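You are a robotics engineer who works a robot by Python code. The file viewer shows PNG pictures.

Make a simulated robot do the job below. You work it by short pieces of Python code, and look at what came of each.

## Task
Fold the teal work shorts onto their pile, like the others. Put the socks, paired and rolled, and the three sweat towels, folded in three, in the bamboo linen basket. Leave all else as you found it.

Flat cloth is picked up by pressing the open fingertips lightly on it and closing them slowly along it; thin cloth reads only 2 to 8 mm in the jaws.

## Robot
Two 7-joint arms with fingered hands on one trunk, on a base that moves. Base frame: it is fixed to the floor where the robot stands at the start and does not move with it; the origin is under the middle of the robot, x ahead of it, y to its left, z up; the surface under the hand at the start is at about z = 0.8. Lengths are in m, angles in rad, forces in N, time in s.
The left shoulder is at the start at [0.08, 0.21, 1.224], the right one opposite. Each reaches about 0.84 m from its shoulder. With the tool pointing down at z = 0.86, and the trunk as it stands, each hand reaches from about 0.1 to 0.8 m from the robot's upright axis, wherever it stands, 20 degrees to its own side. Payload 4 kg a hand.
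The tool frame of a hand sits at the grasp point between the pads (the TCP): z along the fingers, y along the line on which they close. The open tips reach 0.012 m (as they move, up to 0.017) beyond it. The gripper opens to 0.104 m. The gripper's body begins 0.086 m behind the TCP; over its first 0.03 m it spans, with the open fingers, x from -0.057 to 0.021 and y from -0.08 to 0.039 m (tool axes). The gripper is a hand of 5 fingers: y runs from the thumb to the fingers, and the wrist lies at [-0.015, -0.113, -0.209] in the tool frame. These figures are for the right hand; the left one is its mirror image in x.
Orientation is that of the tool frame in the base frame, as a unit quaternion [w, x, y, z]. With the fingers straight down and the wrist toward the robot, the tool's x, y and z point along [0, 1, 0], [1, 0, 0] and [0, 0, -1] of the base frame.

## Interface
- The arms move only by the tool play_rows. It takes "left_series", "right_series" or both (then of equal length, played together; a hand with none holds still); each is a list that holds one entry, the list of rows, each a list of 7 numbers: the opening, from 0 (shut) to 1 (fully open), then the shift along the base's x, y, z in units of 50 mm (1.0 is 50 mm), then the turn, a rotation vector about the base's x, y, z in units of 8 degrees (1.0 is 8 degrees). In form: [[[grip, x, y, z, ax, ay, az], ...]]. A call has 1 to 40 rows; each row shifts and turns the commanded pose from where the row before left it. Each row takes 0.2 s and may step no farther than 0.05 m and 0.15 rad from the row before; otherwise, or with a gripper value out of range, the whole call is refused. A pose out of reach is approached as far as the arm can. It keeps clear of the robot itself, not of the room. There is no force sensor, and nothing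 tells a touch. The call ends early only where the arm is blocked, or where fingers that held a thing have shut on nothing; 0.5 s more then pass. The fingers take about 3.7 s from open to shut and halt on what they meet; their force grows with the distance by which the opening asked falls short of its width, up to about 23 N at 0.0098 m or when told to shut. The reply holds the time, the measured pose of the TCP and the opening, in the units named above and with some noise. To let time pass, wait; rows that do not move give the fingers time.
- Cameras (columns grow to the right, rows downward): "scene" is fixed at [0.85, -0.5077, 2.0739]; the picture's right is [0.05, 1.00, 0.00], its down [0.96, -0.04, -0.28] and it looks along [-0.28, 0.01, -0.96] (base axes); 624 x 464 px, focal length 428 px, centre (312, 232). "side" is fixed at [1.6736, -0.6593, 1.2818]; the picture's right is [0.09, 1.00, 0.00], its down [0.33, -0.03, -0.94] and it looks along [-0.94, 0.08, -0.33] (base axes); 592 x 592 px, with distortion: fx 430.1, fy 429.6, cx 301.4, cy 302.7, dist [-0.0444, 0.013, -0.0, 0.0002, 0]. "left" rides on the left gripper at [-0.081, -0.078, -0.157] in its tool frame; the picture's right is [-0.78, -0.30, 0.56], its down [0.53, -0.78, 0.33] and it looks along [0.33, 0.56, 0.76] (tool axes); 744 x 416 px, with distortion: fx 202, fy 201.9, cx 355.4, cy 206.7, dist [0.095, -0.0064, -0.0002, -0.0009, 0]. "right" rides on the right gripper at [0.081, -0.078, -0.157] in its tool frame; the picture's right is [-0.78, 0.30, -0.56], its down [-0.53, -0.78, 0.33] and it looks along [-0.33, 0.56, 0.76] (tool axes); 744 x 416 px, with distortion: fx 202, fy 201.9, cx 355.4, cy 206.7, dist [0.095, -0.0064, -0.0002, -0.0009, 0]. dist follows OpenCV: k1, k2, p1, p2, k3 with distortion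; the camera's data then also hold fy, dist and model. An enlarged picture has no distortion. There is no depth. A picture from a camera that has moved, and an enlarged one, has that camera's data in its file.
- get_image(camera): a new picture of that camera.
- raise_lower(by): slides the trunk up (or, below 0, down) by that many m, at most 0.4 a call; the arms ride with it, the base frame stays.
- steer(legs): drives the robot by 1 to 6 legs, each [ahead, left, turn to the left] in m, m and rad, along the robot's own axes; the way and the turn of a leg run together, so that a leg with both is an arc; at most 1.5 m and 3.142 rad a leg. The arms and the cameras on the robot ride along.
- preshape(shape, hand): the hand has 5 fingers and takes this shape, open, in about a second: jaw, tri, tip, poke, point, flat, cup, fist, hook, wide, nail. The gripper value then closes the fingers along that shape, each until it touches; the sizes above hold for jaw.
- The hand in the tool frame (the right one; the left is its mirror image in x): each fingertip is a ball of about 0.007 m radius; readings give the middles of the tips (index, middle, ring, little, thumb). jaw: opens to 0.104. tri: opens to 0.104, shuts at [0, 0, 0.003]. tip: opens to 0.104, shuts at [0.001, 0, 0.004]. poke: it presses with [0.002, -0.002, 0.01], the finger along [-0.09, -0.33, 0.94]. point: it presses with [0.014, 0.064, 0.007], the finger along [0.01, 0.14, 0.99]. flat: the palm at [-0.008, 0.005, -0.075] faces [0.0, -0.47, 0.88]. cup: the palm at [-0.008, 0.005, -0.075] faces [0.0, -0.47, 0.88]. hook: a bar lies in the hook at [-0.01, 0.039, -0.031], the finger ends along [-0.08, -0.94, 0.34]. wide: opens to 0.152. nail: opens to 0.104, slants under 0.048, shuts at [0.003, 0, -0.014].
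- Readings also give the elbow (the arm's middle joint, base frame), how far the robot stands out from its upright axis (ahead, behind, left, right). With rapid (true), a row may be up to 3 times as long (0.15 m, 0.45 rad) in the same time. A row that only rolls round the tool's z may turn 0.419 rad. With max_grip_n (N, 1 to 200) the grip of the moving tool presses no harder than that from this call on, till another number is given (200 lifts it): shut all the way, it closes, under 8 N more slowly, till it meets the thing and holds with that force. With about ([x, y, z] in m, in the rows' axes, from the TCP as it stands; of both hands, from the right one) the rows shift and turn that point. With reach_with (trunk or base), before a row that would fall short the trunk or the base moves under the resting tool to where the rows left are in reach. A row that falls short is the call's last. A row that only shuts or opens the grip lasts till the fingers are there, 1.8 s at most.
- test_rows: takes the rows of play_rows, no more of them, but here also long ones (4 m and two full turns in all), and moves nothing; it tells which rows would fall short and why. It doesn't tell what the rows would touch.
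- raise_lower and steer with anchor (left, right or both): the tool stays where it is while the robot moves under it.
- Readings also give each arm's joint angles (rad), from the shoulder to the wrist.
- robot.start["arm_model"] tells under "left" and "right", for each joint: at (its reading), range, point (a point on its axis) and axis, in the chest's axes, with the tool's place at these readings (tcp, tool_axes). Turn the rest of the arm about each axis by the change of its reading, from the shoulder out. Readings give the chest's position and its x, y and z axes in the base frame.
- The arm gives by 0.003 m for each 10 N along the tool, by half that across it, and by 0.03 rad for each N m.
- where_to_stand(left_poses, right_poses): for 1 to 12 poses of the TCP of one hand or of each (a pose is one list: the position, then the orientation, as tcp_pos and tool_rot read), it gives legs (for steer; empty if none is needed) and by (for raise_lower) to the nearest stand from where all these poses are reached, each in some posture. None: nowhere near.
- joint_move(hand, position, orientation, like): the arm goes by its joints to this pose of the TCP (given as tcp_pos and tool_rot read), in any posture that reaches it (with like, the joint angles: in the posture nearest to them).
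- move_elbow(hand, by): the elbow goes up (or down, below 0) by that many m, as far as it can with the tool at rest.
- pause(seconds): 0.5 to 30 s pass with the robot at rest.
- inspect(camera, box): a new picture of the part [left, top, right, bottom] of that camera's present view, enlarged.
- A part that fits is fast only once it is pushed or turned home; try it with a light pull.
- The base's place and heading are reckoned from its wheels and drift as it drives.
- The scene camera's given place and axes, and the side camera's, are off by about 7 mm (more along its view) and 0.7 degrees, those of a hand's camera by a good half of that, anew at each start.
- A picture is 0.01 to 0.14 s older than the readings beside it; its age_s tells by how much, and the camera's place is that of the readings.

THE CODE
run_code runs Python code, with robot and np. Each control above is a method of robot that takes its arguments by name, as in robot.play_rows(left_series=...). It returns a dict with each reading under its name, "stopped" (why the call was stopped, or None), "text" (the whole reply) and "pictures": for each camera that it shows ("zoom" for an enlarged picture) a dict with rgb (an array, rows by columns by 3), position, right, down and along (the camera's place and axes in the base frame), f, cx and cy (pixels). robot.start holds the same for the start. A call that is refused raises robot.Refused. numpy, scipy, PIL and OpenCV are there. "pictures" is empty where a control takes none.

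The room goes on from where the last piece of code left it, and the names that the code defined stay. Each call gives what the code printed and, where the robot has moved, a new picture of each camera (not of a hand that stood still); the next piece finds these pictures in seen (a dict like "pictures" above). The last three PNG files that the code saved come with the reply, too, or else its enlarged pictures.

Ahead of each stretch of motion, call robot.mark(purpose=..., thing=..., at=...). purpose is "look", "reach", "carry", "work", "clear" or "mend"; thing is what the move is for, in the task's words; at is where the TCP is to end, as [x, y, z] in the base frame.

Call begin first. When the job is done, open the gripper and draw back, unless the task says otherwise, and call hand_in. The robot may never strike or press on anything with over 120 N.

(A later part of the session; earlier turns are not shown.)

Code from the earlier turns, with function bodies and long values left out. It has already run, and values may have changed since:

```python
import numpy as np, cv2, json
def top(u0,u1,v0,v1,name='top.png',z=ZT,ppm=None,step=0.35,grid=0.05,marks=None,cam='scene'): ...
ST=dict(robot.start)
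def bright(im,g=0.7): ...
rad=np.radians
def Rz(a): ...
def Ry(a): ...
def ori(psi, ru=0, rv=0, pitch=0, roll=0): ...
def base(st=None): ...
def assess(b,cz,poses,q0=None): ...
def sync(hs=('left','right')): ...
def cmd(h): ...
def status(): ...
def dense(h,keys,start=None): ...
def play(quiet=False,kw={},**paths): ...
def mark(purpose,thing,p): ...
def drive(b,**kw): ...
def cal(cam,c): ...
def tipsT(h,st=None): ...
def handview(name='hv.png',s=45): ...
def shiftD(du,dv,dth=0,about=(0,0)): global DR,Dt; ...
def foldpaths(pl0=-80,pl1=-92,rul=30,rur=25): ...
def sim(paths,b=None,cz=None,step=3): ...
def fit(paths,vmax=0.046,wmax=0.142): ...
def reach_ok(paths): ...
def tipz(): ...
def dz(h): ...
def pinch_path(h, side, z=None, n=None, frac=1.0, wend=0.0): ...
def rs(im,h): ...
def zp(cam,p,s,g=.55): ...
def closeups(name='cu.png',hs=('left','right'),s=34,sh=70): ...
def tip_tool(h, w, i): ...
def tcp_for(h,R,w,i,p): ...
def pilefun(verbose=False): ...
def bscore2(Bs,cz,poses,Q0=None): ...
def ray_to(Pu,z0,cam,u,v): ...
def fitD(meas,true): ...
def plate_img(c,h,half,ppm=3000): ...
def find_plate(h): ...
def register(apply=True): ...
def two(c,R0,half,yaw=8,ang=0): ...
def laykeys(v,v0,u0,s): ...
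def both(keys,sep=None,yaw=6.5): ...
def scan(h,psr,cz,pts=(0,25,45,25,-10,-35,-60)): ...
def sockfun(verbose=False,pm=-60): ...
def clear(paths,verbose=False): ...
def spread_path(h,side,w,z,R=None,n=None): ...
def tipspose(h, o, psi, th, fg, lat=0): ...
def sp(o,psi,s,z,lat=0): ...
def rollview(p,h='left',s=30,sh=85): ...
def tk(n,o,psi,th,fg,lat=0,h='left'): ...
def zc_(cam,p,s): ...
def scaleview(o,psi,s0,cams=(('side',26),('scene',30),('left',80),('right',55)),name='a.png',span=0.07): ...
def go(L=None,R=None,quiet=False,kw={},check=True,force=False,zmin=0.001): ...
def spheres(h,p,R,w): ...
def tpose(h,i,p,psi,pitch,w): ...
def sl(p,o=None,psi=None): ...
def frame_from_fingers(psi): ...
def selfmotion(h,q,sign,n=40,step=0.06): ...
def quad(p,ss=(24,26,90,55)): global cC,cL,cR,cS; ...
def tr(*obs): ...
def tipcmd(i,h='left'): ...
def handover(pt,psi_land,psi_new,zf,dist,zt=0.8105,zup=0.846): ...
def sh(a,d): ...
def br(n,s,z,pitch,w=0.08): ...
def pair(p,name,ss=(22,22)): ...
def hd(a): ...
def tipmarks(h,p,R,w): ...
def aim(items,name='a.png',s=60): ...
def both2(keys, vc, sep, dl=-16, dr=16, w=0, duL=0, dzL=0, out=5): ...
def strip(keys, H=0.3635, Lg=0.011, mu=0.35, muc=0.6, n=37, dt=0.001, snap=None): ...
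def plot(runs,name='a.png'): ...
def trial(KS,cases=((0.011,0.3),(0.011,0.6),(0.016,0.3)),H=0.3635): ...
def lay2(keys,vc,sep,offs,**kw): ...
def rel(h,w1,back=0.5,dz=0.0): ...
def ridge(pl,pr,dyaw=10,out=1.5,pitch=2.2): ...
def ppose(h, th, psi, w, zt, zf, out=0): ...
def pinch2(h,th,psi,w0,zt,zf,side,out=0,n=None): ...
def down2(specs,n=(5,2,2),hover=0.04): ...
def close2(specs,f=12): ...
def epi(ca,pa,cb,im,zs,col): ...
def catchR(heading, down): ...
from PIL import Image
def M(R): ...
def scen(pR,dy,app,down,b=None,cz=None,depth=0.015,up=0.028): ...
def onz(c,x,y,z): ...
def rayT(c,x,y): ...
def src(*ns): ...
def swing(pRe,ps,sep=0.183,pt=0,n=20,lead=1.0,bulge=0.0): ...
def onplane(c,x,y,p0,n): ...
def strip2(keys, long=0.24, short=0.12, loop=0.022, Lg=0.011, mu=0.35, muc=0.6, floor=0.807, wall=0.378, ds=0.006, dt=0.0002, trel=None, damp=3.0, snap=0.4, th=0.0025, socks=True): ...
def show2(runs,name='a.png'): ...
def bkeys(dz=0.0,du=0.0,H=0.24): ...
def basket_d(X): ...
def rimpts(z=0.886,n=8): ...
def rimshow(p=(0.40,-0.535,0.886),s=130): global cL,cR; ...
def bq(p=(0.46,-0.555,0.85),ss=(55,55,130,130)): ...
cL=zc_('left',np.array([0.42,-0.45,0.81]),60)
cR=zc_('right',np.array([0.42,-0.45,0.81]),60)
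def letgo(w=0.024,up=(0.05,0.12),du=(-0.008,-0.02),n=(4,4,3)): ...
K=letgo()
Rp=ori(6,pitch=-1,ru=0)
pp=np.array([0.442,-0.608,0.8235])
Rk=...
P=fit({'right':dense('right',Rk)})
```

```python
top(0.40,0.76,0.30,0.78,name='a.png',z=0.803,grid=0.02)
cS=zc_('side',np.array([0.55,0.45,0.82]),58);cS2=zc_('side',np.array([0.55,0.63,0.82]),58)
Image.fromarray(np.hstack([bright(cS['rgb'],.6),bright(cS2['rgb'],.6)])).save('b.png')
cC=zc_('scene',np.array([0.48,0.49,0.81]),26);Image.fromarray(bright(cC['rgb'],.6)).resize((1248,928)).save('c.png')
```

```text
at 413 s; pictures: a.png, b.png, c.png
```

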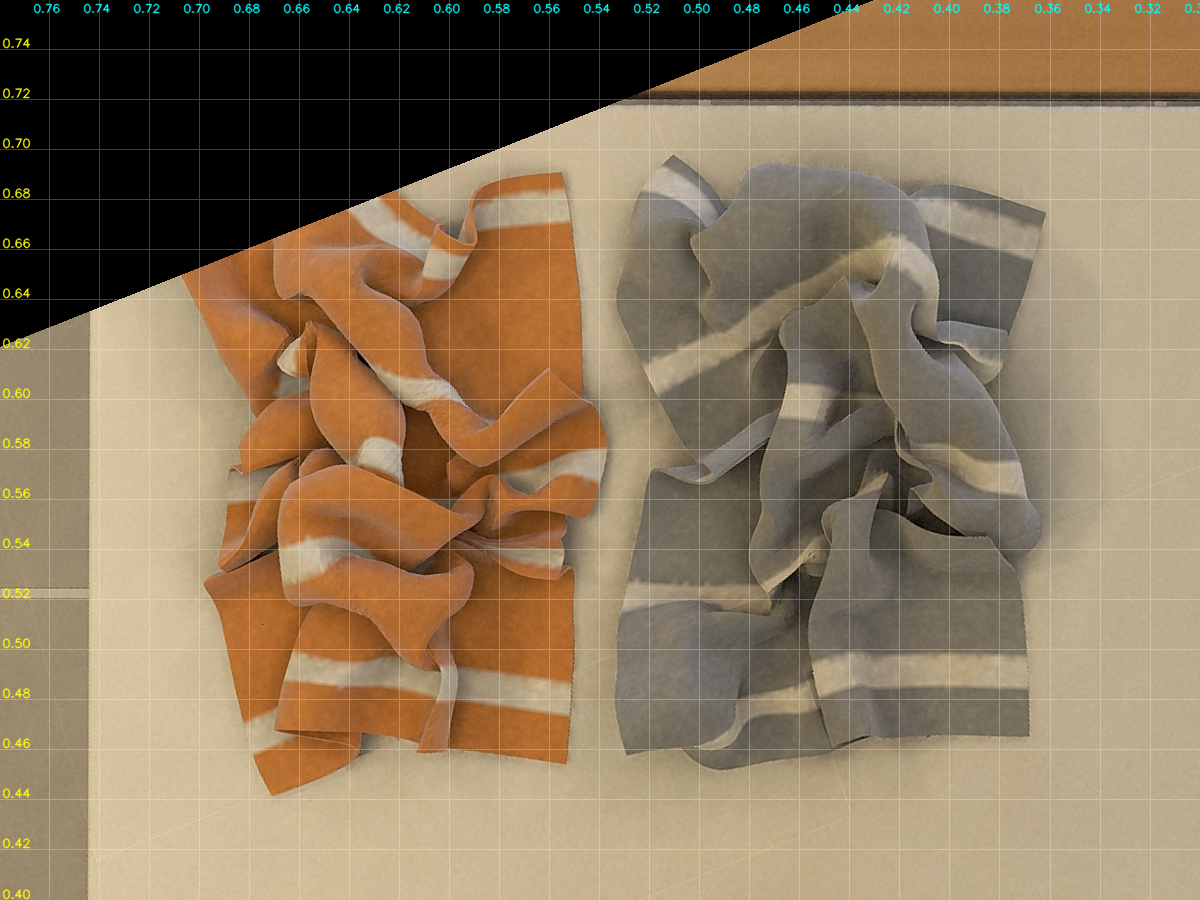

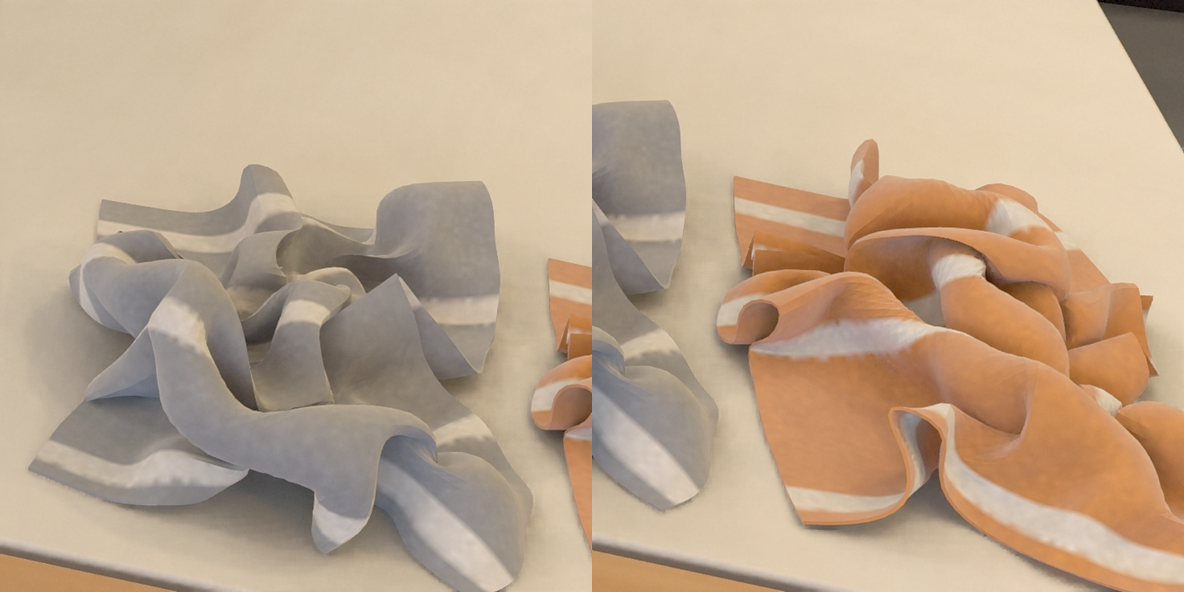

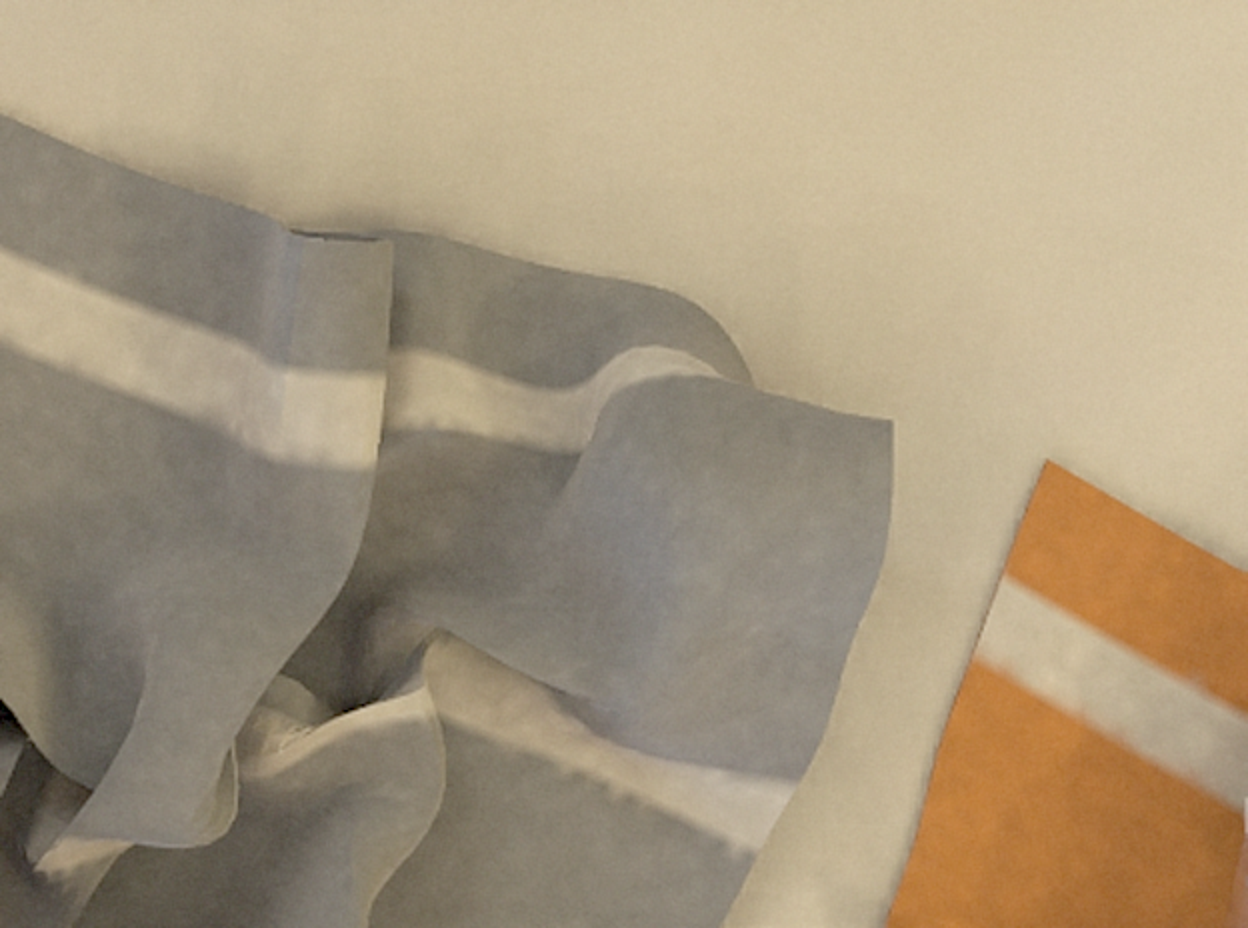

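```python
mark('reach','grey sweat towel',[0.42,0.25,0.96])
drive([-0.185,0.41,1.0])
register()
sync();status()
quad(np.array([0.47,0.50,0.82]),ss=(30,30,55,40))
Image.fromarray(bright(cL['rgb'],.5)).resize((1488,832)).save('c.png')
```

```text
left p [0.407 0.413 0.969] err mm [0. 0. 0.] ang 0.0 w 0.0321 q [0.37, 0.934, -1.197, 1.477, 0.466, -1.197, 0.724]
right p [0.427 0.244 0.96 ] err mm [0. 0. 0.] ang 0.0 w 0.0368 q [0.757, 1.29, -1.644, 1.442, 0.995, -0.796, 0.569]
base [-0.176  0.397 -0.103] cz 1.2696 t 417.5 stopped None
left off mm [-18.5   9.5] ncc 0.89
right off mm [-15.5  11.2] ncc 0.91
shift [-0.017  0.01 ] turn 0.7992420391247713
left p [0.389 0.423 0.969] err mm [0. 0. 0.] ang 0.0 w 0.0321 q [0.37, 0.934, -1.197, 1.477, 0.466, -1.197, 0.724]
right p [0.411 0.255 0.96 ] err mm [0. 0. 0.] ang 0.0 w 0.0368 q [0.757, 1.29, -1.644, 1.442, 0.995, -0.796, 0.569]
base [-0.194  0.399  0.696] cz 1.2696 t 417.5 stopped None
at 418 s; pictures: scene, right, left, side, a.png, b.png, c.png
```

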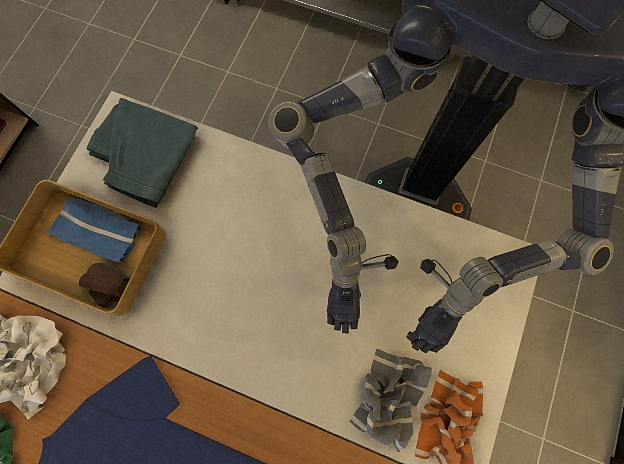

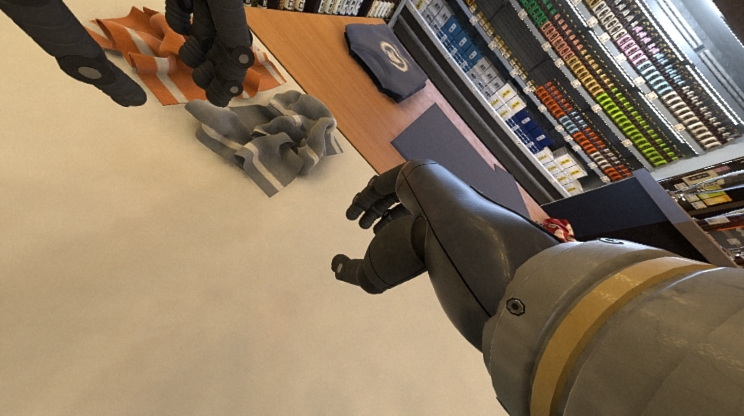

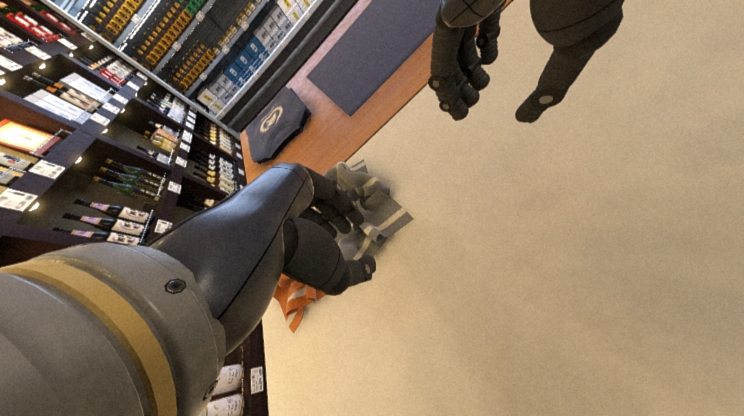

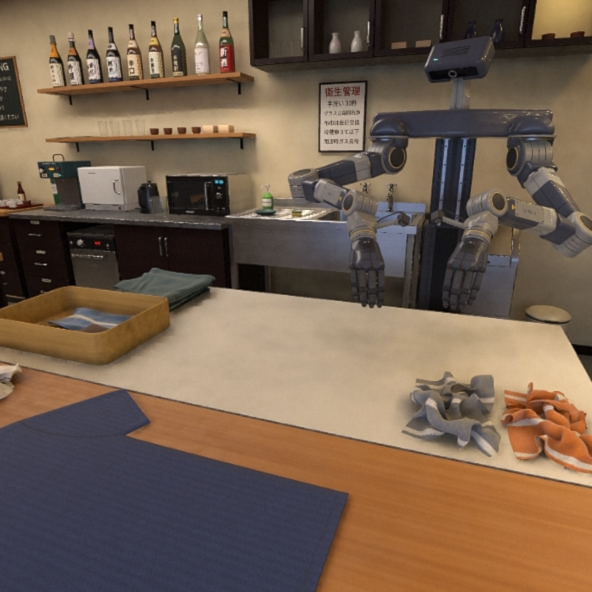

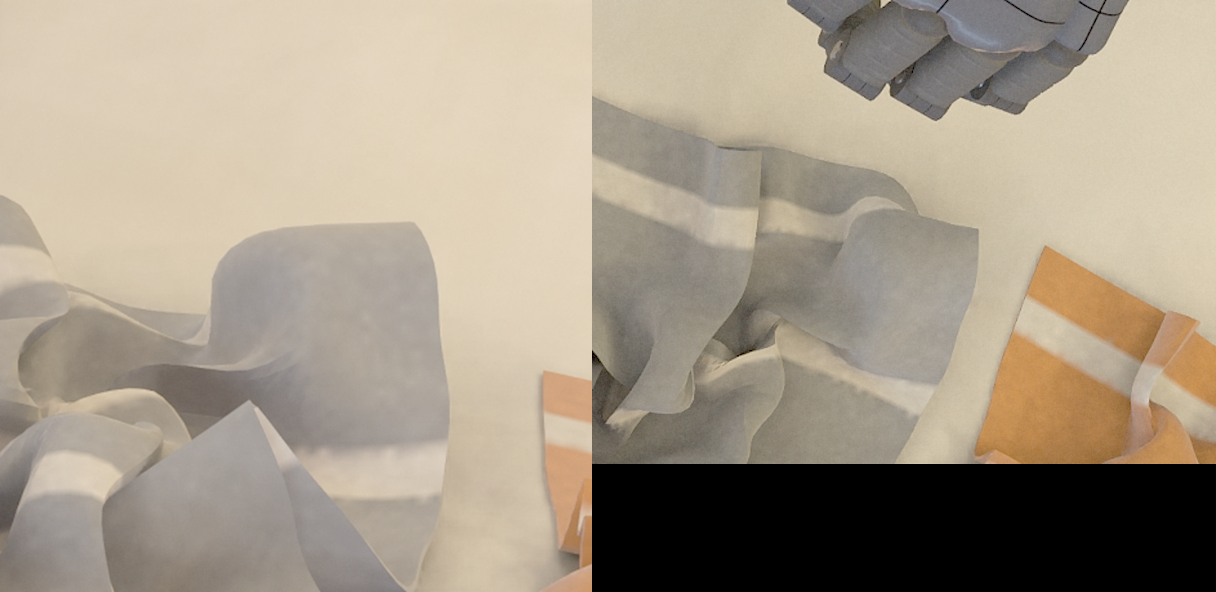

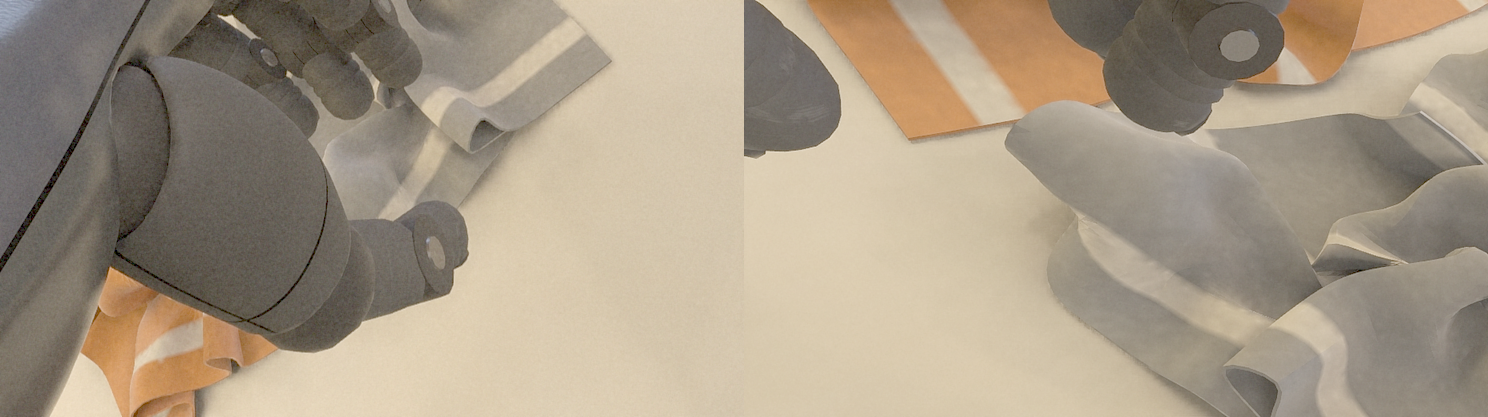

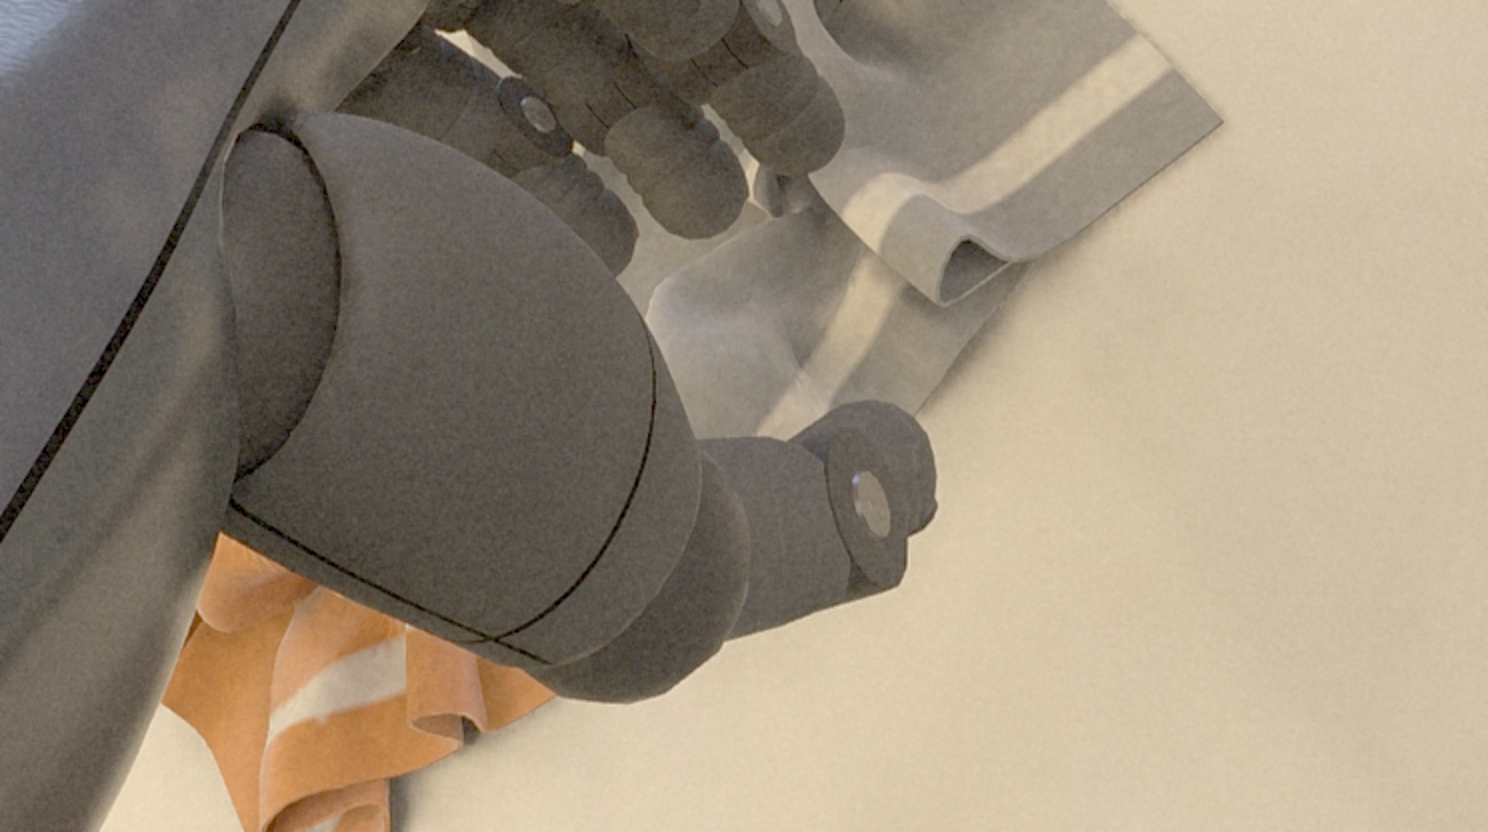

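```python
c1=tr((cS,415,223),(cC,978-592,229),(cR,1005-744,142));print('crest end',c1)
print('crest r',tr((cS,290,226),(cC,905-592,211)))
print('s2 edge',tr((cS,445,442),(cC,938-592,385)))
print('s1 under',tr((cC,905-592,209),(cR,1078-744,215)))
print('near edge',tr((cC,895-592,176),(cR,1050-744,275)))
cc=zc_('scene',np.array([0.47,0.37,0.803]),14);Image.fromarray(bright(cc['rgb'],.6)).save('a.png')
print('right corner by left cam',onz(cL,611,61,0.803))
for ptL in (30,38,45):
  for ys,yr,out in ((-8,16,5),(-12,20,8),(-15,25,8)):
    RLg=Rz(rad(ys))@ori(0,ru=-out,pitch=ptL);pLg=np.array([0.474,0.503,0.835])
    pRg,RRg,w=ppose('right',[0.473,0.38],yr,0.034,0.8075,0.8075,out)
    G,Z,_=clear({'left':[(pLg,RLg,0.03)],'right':[(pRg,RRg,w)]})
    r,_=assess(base(),ST['chest position'][2],{'left':(pLg,RLg),'right':(pRg,RRg)})
    print(ptL,ys,yr,out,G.round(3),Z.round(3),{k:(tuple(float(x) for x in v.values()) if k!='gap' else float(v)) for k,v in r.items()})
```

```text
crest end (array([0.459, 0.521, 0.834]), [0.0027, 0.0015, 0.0027])
crest r (array([0.464, 0.496, 0.833]), [0.0009, 0.0009])
s2 edge (array([0.515, 0.528, 0.814]), [0.0002, 0.0002])
s1 under (array([0.462, 0.498, 0.824]), [0.0005, 0.0005])
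near edge (array([0.452, 0.495, 0.807]), [0.0005, 0.0005])
right corner by left cam [0.46  0.369 0.803]
30 -8 16 5 [0.042] [0.014] {'left': (0.0, 0.97, 3.0, 1.01, 1.01), 'right': (0.0, 0.36, 3.0, 0.39, 1.13), 'gap': 0.04}
30 -12 20 8 [0.055] [0.013] {'left': (0.0, 0.95, 3.0, 0.98, 1.01), 'right': (0.0, 0.3, 3.0, 0.33, 1.13), 'gap': 0.053}
30 -15 25 8 [0.063] [0.013] {'left': (0.0, 0.93, 3.0, 0.97, 1.02), 'right': (0.0, 0.23, 3.0, 0.26, 1.13), 'gap': 0.061}
38 -8 16 5 [0.062] [0.014] {'left': (0.0, 0.93, 3.0, 0.96, 0.98), 'right': (0.0, 0.36, 3.0, 0.39, 1.13), 'gap': 0.052}
38 -12 20 8 [0.073] [0.013] {'left': (0.0, 0.91, 3.0, 0.94, 0.99), 'right': (0.0, 0.3, 3.0, 0.33, 1.13), 'gap': 0.062}
38 -15 25 8 [0.077] [0.013] {'left': (0.0, 0.89, 3.0, 0.93, 1.0), 'right': (0.0, 0.23, 3.0, 0.26, 1.13), 'gap': 0.064}
45 -8 16 5 [0.066] [0.014] {'left': (0.0, 0.85, 3.0, 0.89, 0.99), 'right': (0.0, 0.36, 3.0, 0.39, 1.13), 'gap': 0.055}
45 -12 20 8 [0.084] [0.013] {'left': (0.0, 0.83, 3.0, 0.87, 0.98), 'right': (0.0, 0.3, 3.0, 0.33, 1.13), 'gap': 0.064}
45 -15 25 8 [0.078] [0.013] {'left': (0.0, 0.82, 3.0, 0.85, 0.99), 'right': (0.0, 0.23, 3.0, 0.26, 1.13), 'gap': 0.064}
at 418 s; pictures: a.png
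```

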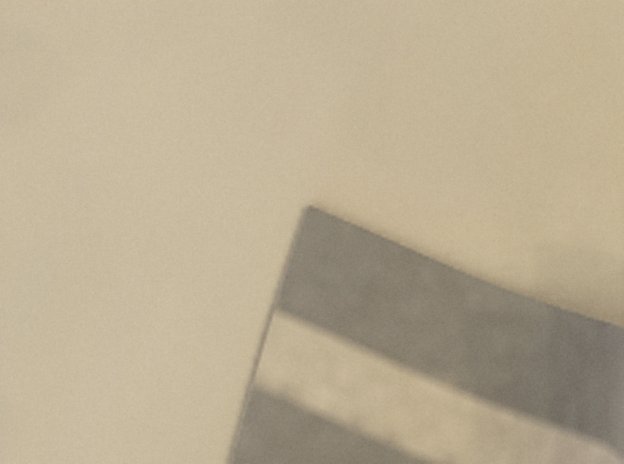

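```python
cr=onz(cc,309,206,0.803);print(cr)
RLg=Rz(rad(-8))@ori(0,ru=-2,pitch=43);pLg=np.array([0.472,0.507,0.8325])
specR=([cr[0]+0.005,cr[1]+0.015],14,0.034,0.8073,0.8073,-1,1.5)
pRg,RRg,wR=ppose('right',*specR[:5],specR[6]);print(pRg)
Lk=[(7,pLg-0.035*RLg[:,2],RLg,0.032)];Rk=[(7,pRg+[-0.004,0,0.035],RRg,wR)]
Lk=[(5,pLg-0.07*RLg[:,2]+[0,-0.005,0.005],RLg,0.032),(2,pLg-0.035*RLg[:,2],RLg,0.032)];Rk=[(5,pRg+[-0.012,-0.015,0.065],RRg,wR),(2,pRg+[-0.002,0,0.035],RRg,wR)]
mark('reach','grey sweat towel',pRg)
go(L=Lk,R=Rk)
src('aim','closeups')
aim([('left',pLg,RLg,0.032),('right',pRg,RRg,wR)],name='a.png',s=60)
```

```text
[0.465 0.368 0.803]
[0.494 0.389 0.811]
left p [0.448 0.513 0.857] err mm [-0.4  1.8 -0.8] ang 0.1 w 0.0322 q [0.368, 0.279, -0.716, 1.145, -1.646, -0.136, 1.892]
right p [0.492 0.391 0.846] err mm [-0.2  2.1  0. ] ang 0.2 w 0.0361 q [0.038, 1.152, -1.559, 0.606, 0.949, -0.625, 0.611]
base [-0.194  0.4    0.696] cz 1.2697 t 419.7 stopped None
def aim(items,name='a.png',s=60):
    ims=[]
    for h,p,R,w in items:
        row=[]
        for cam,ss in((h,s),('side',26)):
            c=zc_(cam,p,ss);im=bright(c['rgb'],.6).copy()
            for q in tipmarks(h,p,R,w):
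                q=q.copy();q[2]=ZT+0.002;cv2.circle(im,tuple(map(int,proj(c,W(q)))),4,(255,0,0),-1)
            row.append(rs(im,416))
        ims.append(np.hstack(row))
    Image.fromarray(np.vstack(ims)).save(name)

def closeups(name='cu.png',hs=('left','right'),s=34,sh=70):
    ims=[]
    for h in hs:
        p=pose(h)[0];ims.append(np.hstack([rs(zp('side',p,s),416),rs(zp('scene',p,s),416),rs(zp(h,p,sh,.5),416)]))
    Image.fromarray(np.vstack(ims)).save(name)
at 420 s; pictures: scene, right, left, side, a.png
```

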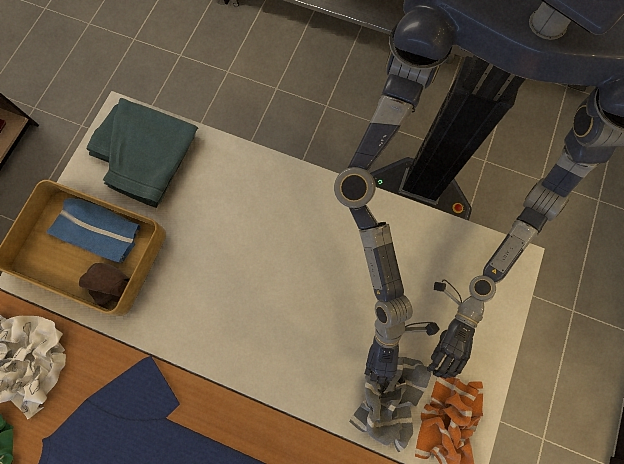

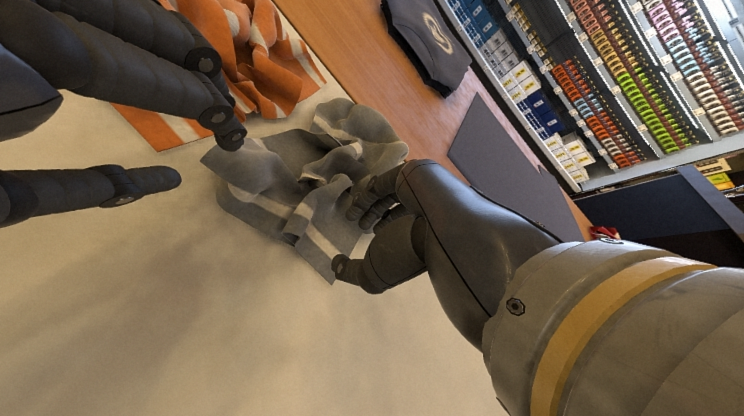

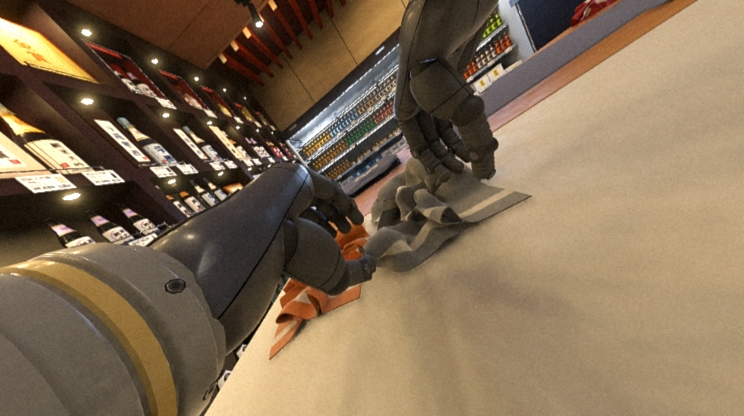

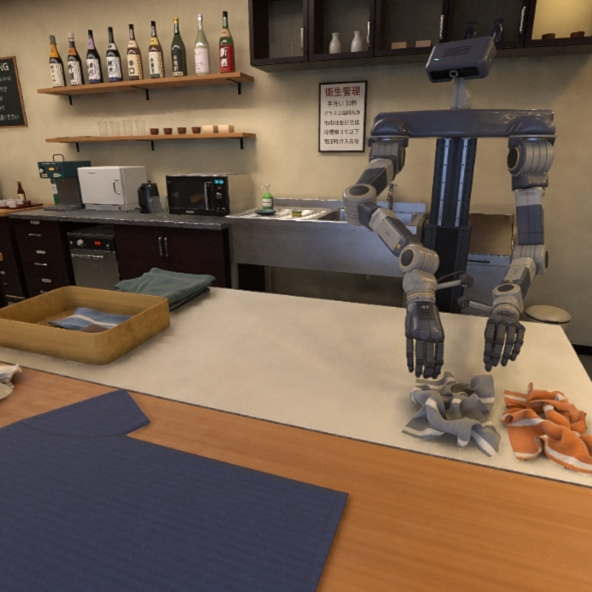

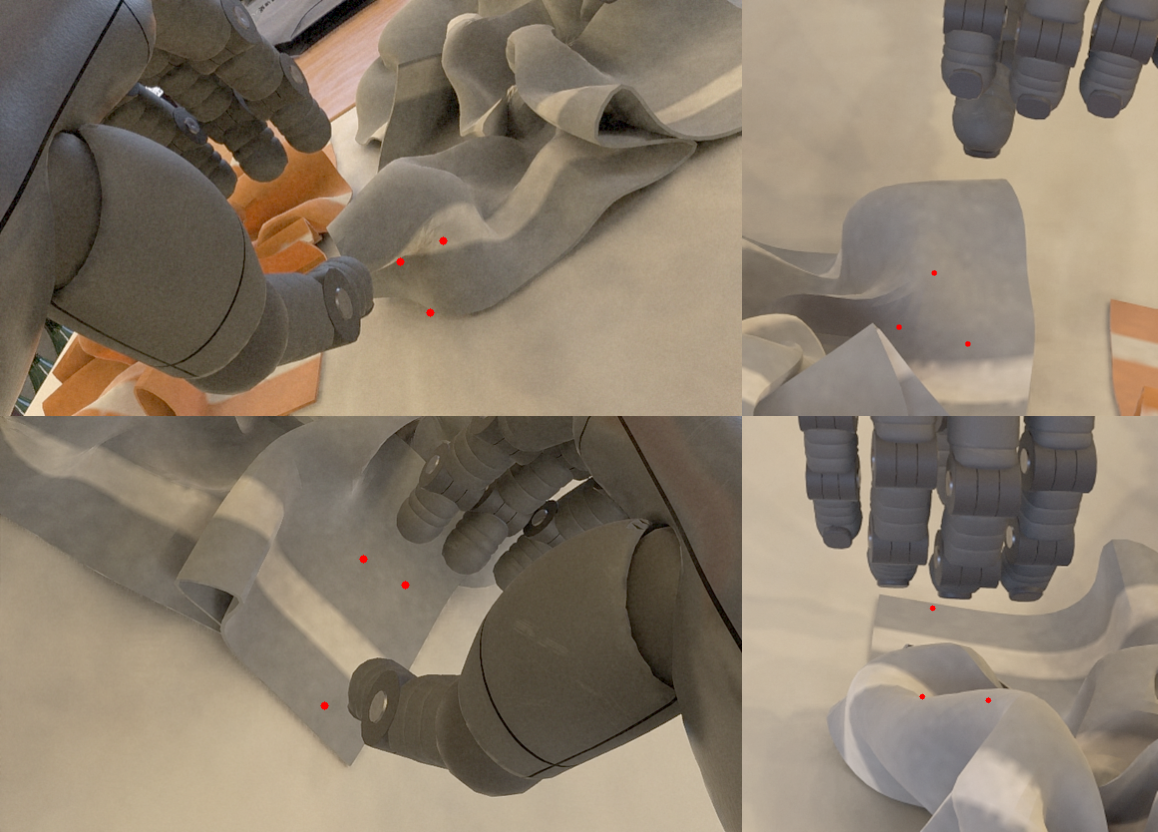

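```python
pLg=np.array([0.472,0.506,0.8328])
mark('reach','grey sweat towel',pRg)
go(L=[(4,pLg,RLg,0.032)],R=[(2,pRg+[0,0,0.011],RRg,wR),(2,pRg,RRg,wR)])
closeups('a.png',s=26,sh=60)
```

```text
left p [0.472 0.508 0.832] err mm [-0.3  1.6 -0.4] ang 0.1 w 0.0322 q [0.365, 0.429, -0.911, 0.934, -1.857, -0.274, 2.307]
right p [0.495 0.392 0.813] err mm [0.7 2.8 2.1] ang 0.2 w 0.0364 q [-0.049, 1.1, -1.515, 0.436, 0.998, -0.534, 0.513]
base [-0.194  0.4    0.696] cz 1.2697 t 421.0 stopped None
at 421 s; pictures: scene, right, left, side, a.png
```

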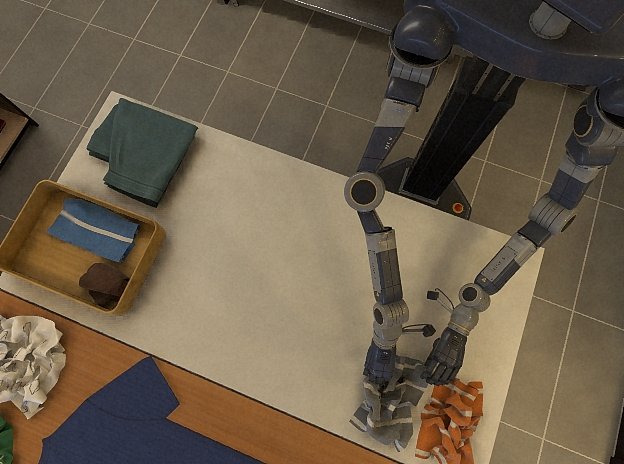

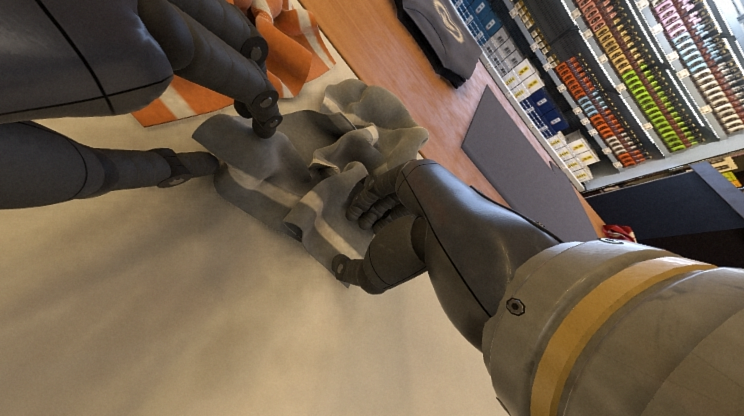

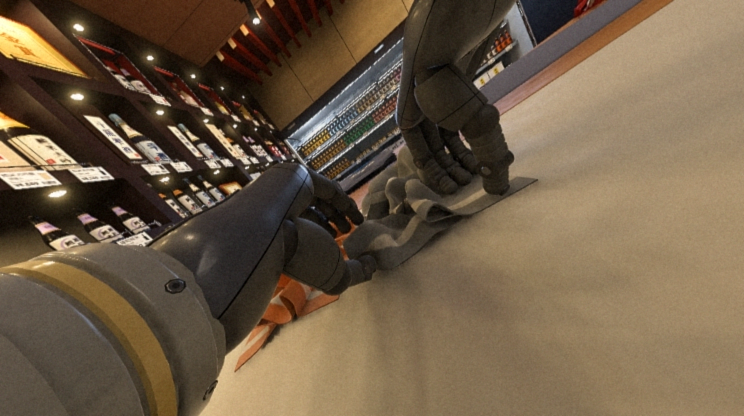

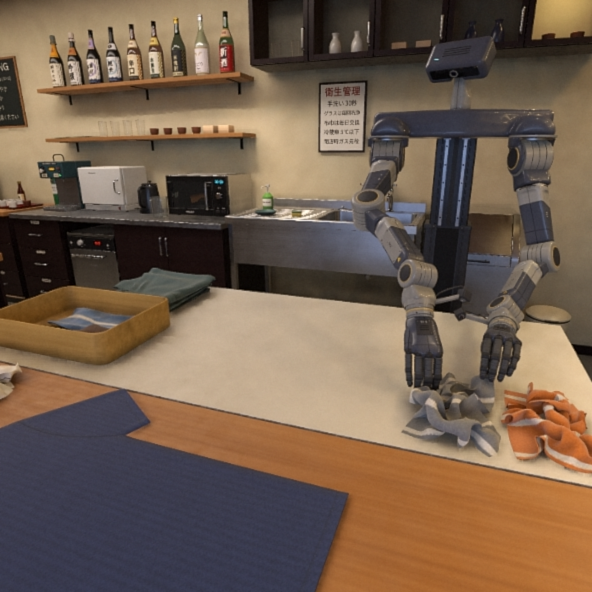

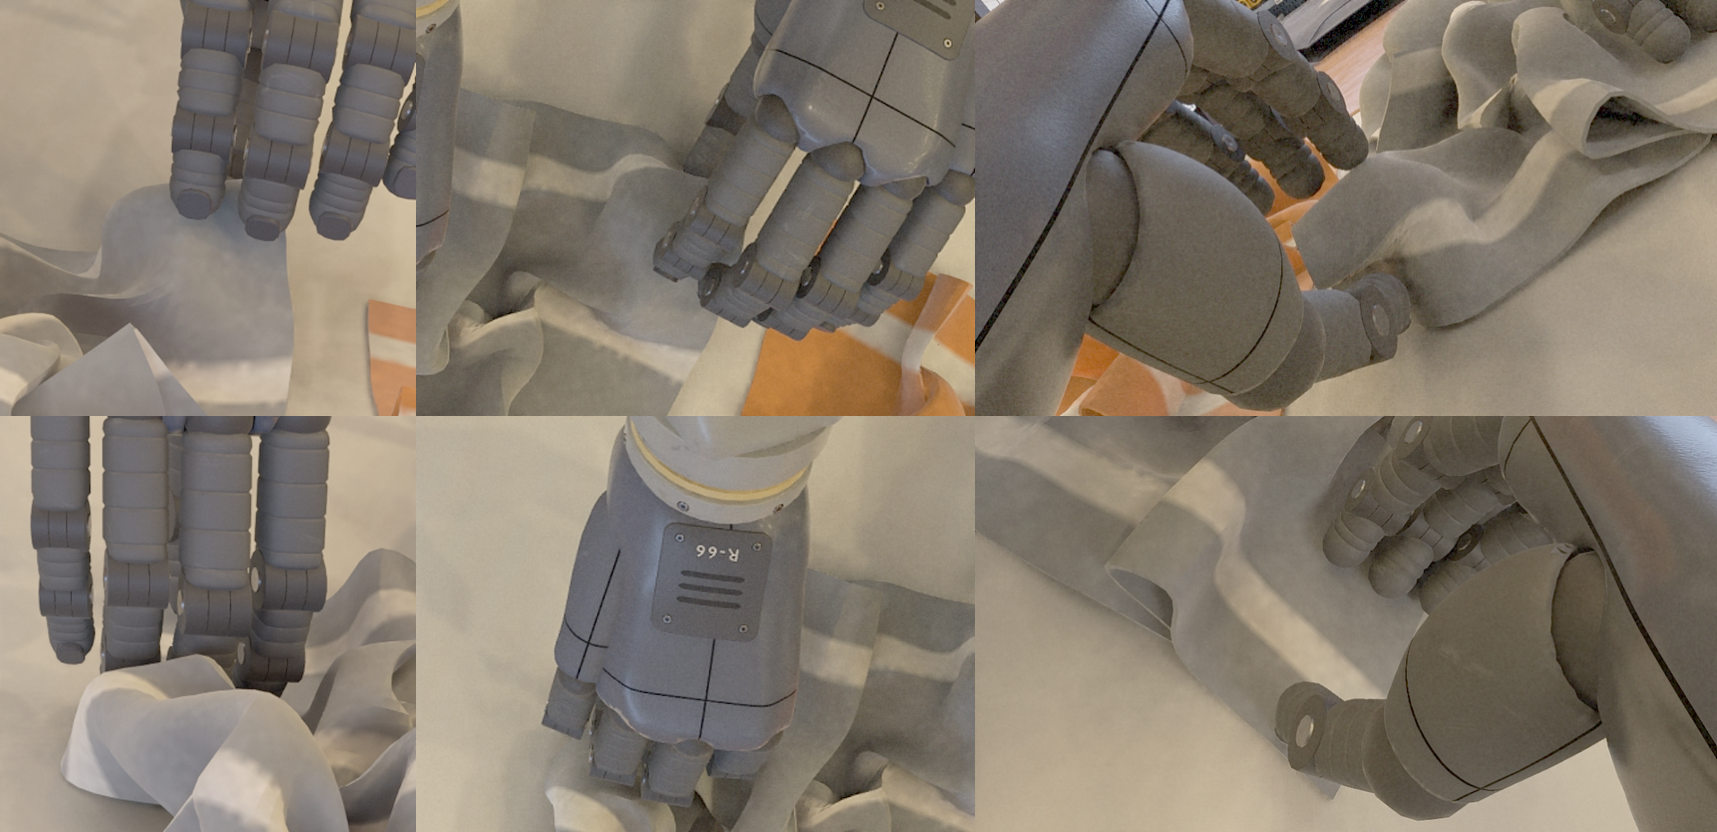

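```python
PR=pinch2('right',*specR,n=9)
PL=[(pLg+RLg[:,1]*0.002*min(1,(i+1)/5),RLg,0.032*max(0,1-(i+1)/9)) for i in range(len(PR))]
mark('work','grey sweat towel',PR[-1][0])
play(left=PL,right=PR,kw=dict(max_grip_n=12))
closeups('a.png',s=26,sh=60)
```

```text
left p [0.473 0.506 0.834] err mm [-0.5  0.7  0.1] ang 0.1 w 0.0063 q [0.354, 0.429, -0.894, 0.937, -1.838, -0.267, 2.279]
right p [0.481 0.389 0.812] err mm [-0.3  2.8  1.1] ang 0.3 w 0.009 q [0.051, 1.093, -1.625, 0.611, 0.855, -0.531, 0.726]
base [-0.194  0.4    0.696] cz 1.2695 t 424.5 stopped None
at 425 s; pictures: scene, right, left, side, a.png
```

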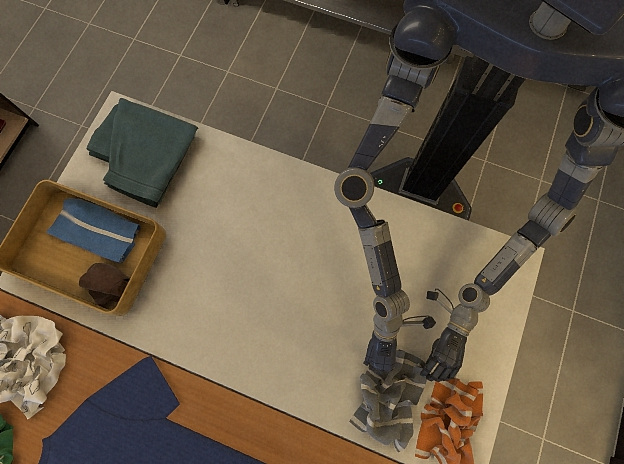

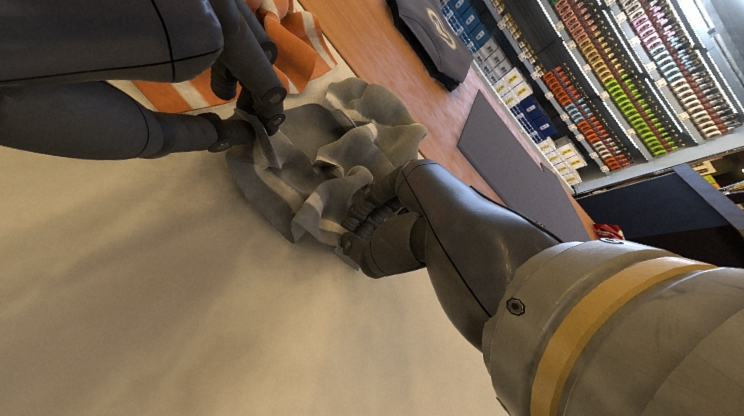

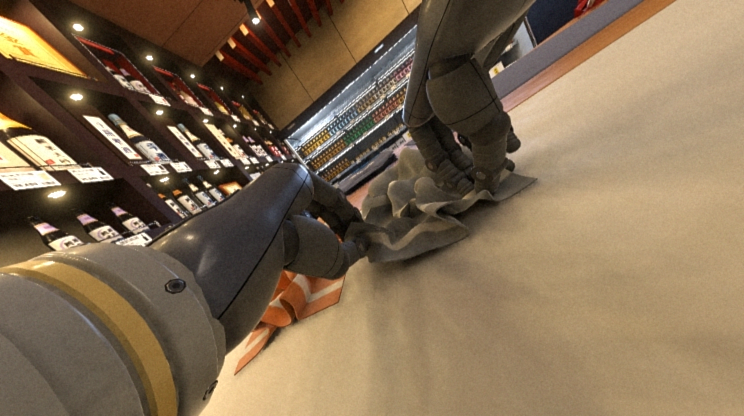

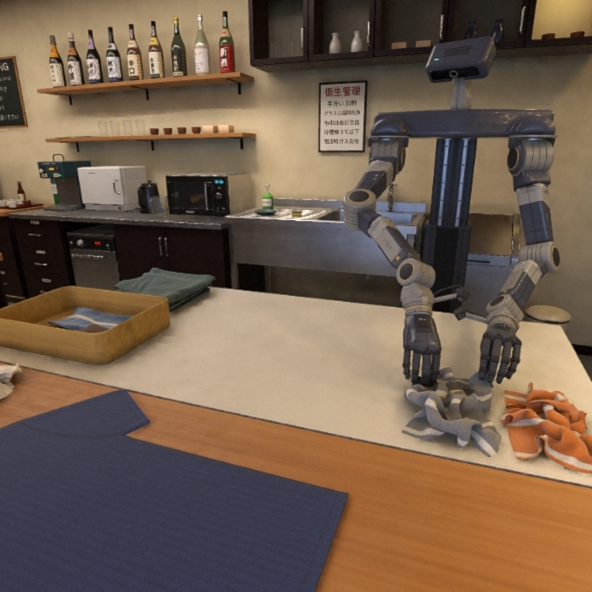

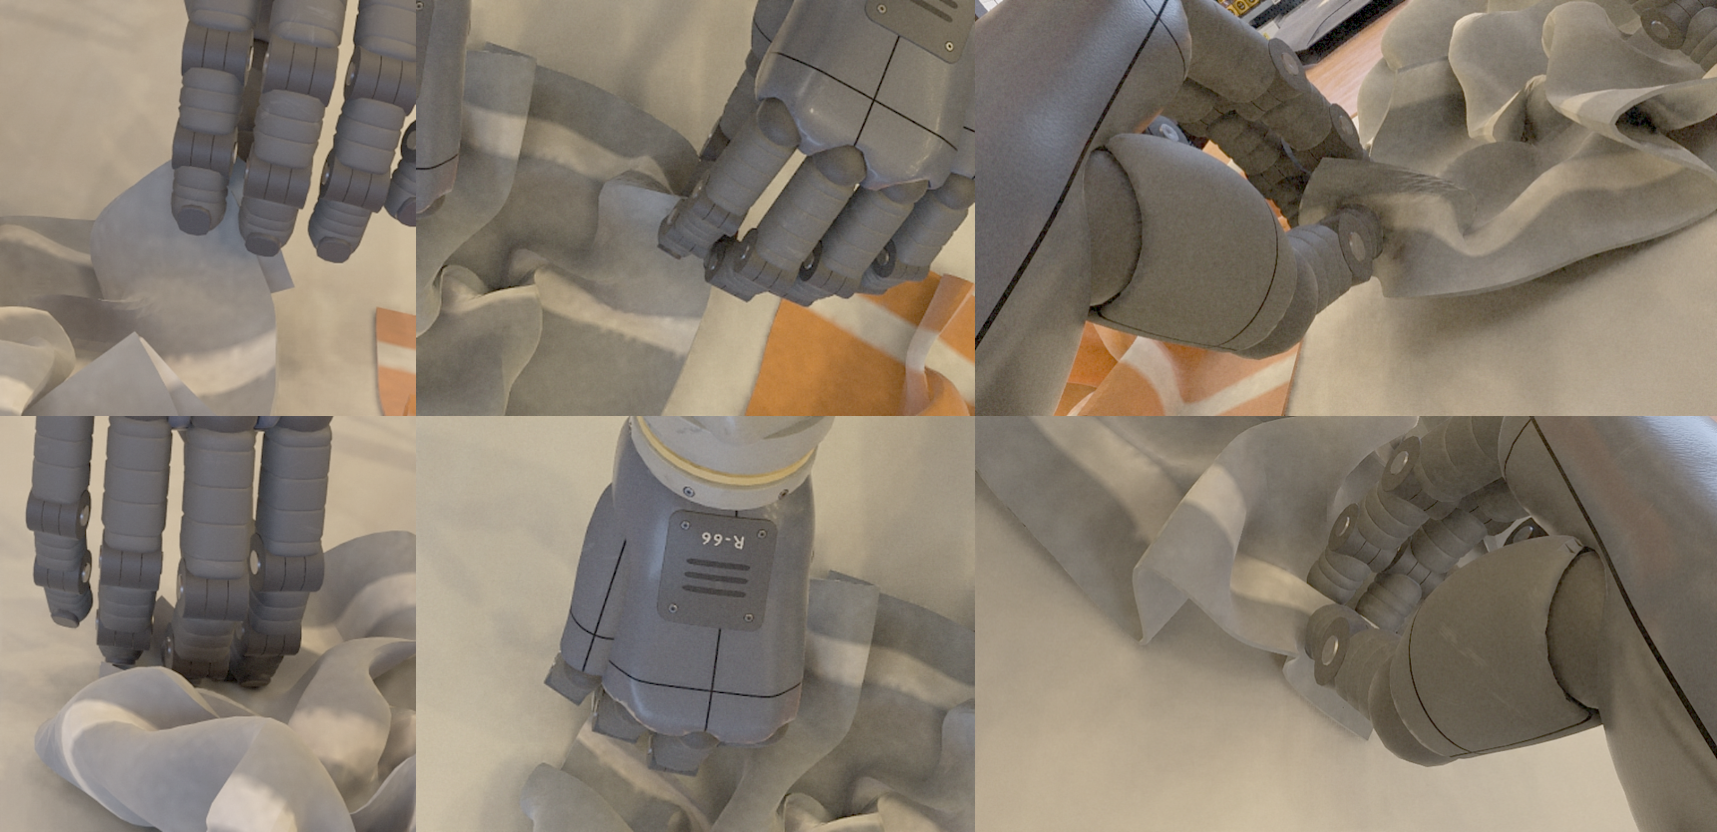

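```python
L,R=both2([(7,0.50,1.03,20),(6,0.56,1.205,25)],0.385,0.192,dl=-13,dr=14,out=3)
L=[(3,[0.472,0.503,0.885],Rz(rad(-9))@ori(0,ru=-2,pitch=36),0)]+L
R=[(3,[0.478,0.365,0.87],ori(14,ru=2,pitch=8),0)]+R
L[1]=(7,[0.50,0.49,1.03],Ry(rad(-26))@ori(-13,ru=-3),0);R[1]=(7,[0.50,0.312,1.03],R[1][2],0)
P=fit({'left':dense('left',L),'right':dense('right',R)});print(clear(P)[0].min());sim(P,step=4)
mark('work','grey sweat towel',R[-1][1])
go(L=L,R=R)
robot.pause(seconds=1.0)
mid=(cmd('left')[0]+cmd('right')[0])/2
quad(mid-[0,0,0.17],ss=(125,60,150,150))
```

```text
0.023110700714156662
3 {'left': (0.0, 1.19, 3.0, 1.23, 1.02), 'right': (0.0, 0.98, 3.0, 1.02, 1.13), 'gap': 0.027}
7 {'left': (0.0, 1.24, 3.0, 1.33, 1.08), 'right': (0.0, 1.02, 1.0, 1.24, 1.15), 'gap': 0.022}
11 {'left': (0.0, 1.01, 1.0, 1.28, 1.14), 'right': (0.0, 0.88, 1.0, 1.29, 1.18), 'gap': 0.031}
15 {'left': (0.0, 0.71, 1.0, 1.0, 1.22), 'right': (0.0, 0.66, 1.0, 1.06, 1.24), 'gap': 0.038}
left p [0.56  0.482 1.204] err mm [ 0.3  1.4 -0.8] ang 0.4 w 0.0062 q [0.283, 1.459, -1.033, 1.037, 0.71, -0.969, 0.44]
right p [0.559 0.291 1.205] err mm [-0.5  1.8 -0.4] ang 0.3 w 0.0088 q [0.449, 1.672, -1.422, 1.075, 1.04, -0.787, 0.555]
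base [-0.194  0.4    0.696] cz 1.2698 t 429.1 stopped None
at 432 s; pictures: scene, right, left, side, a.png, b.png
```

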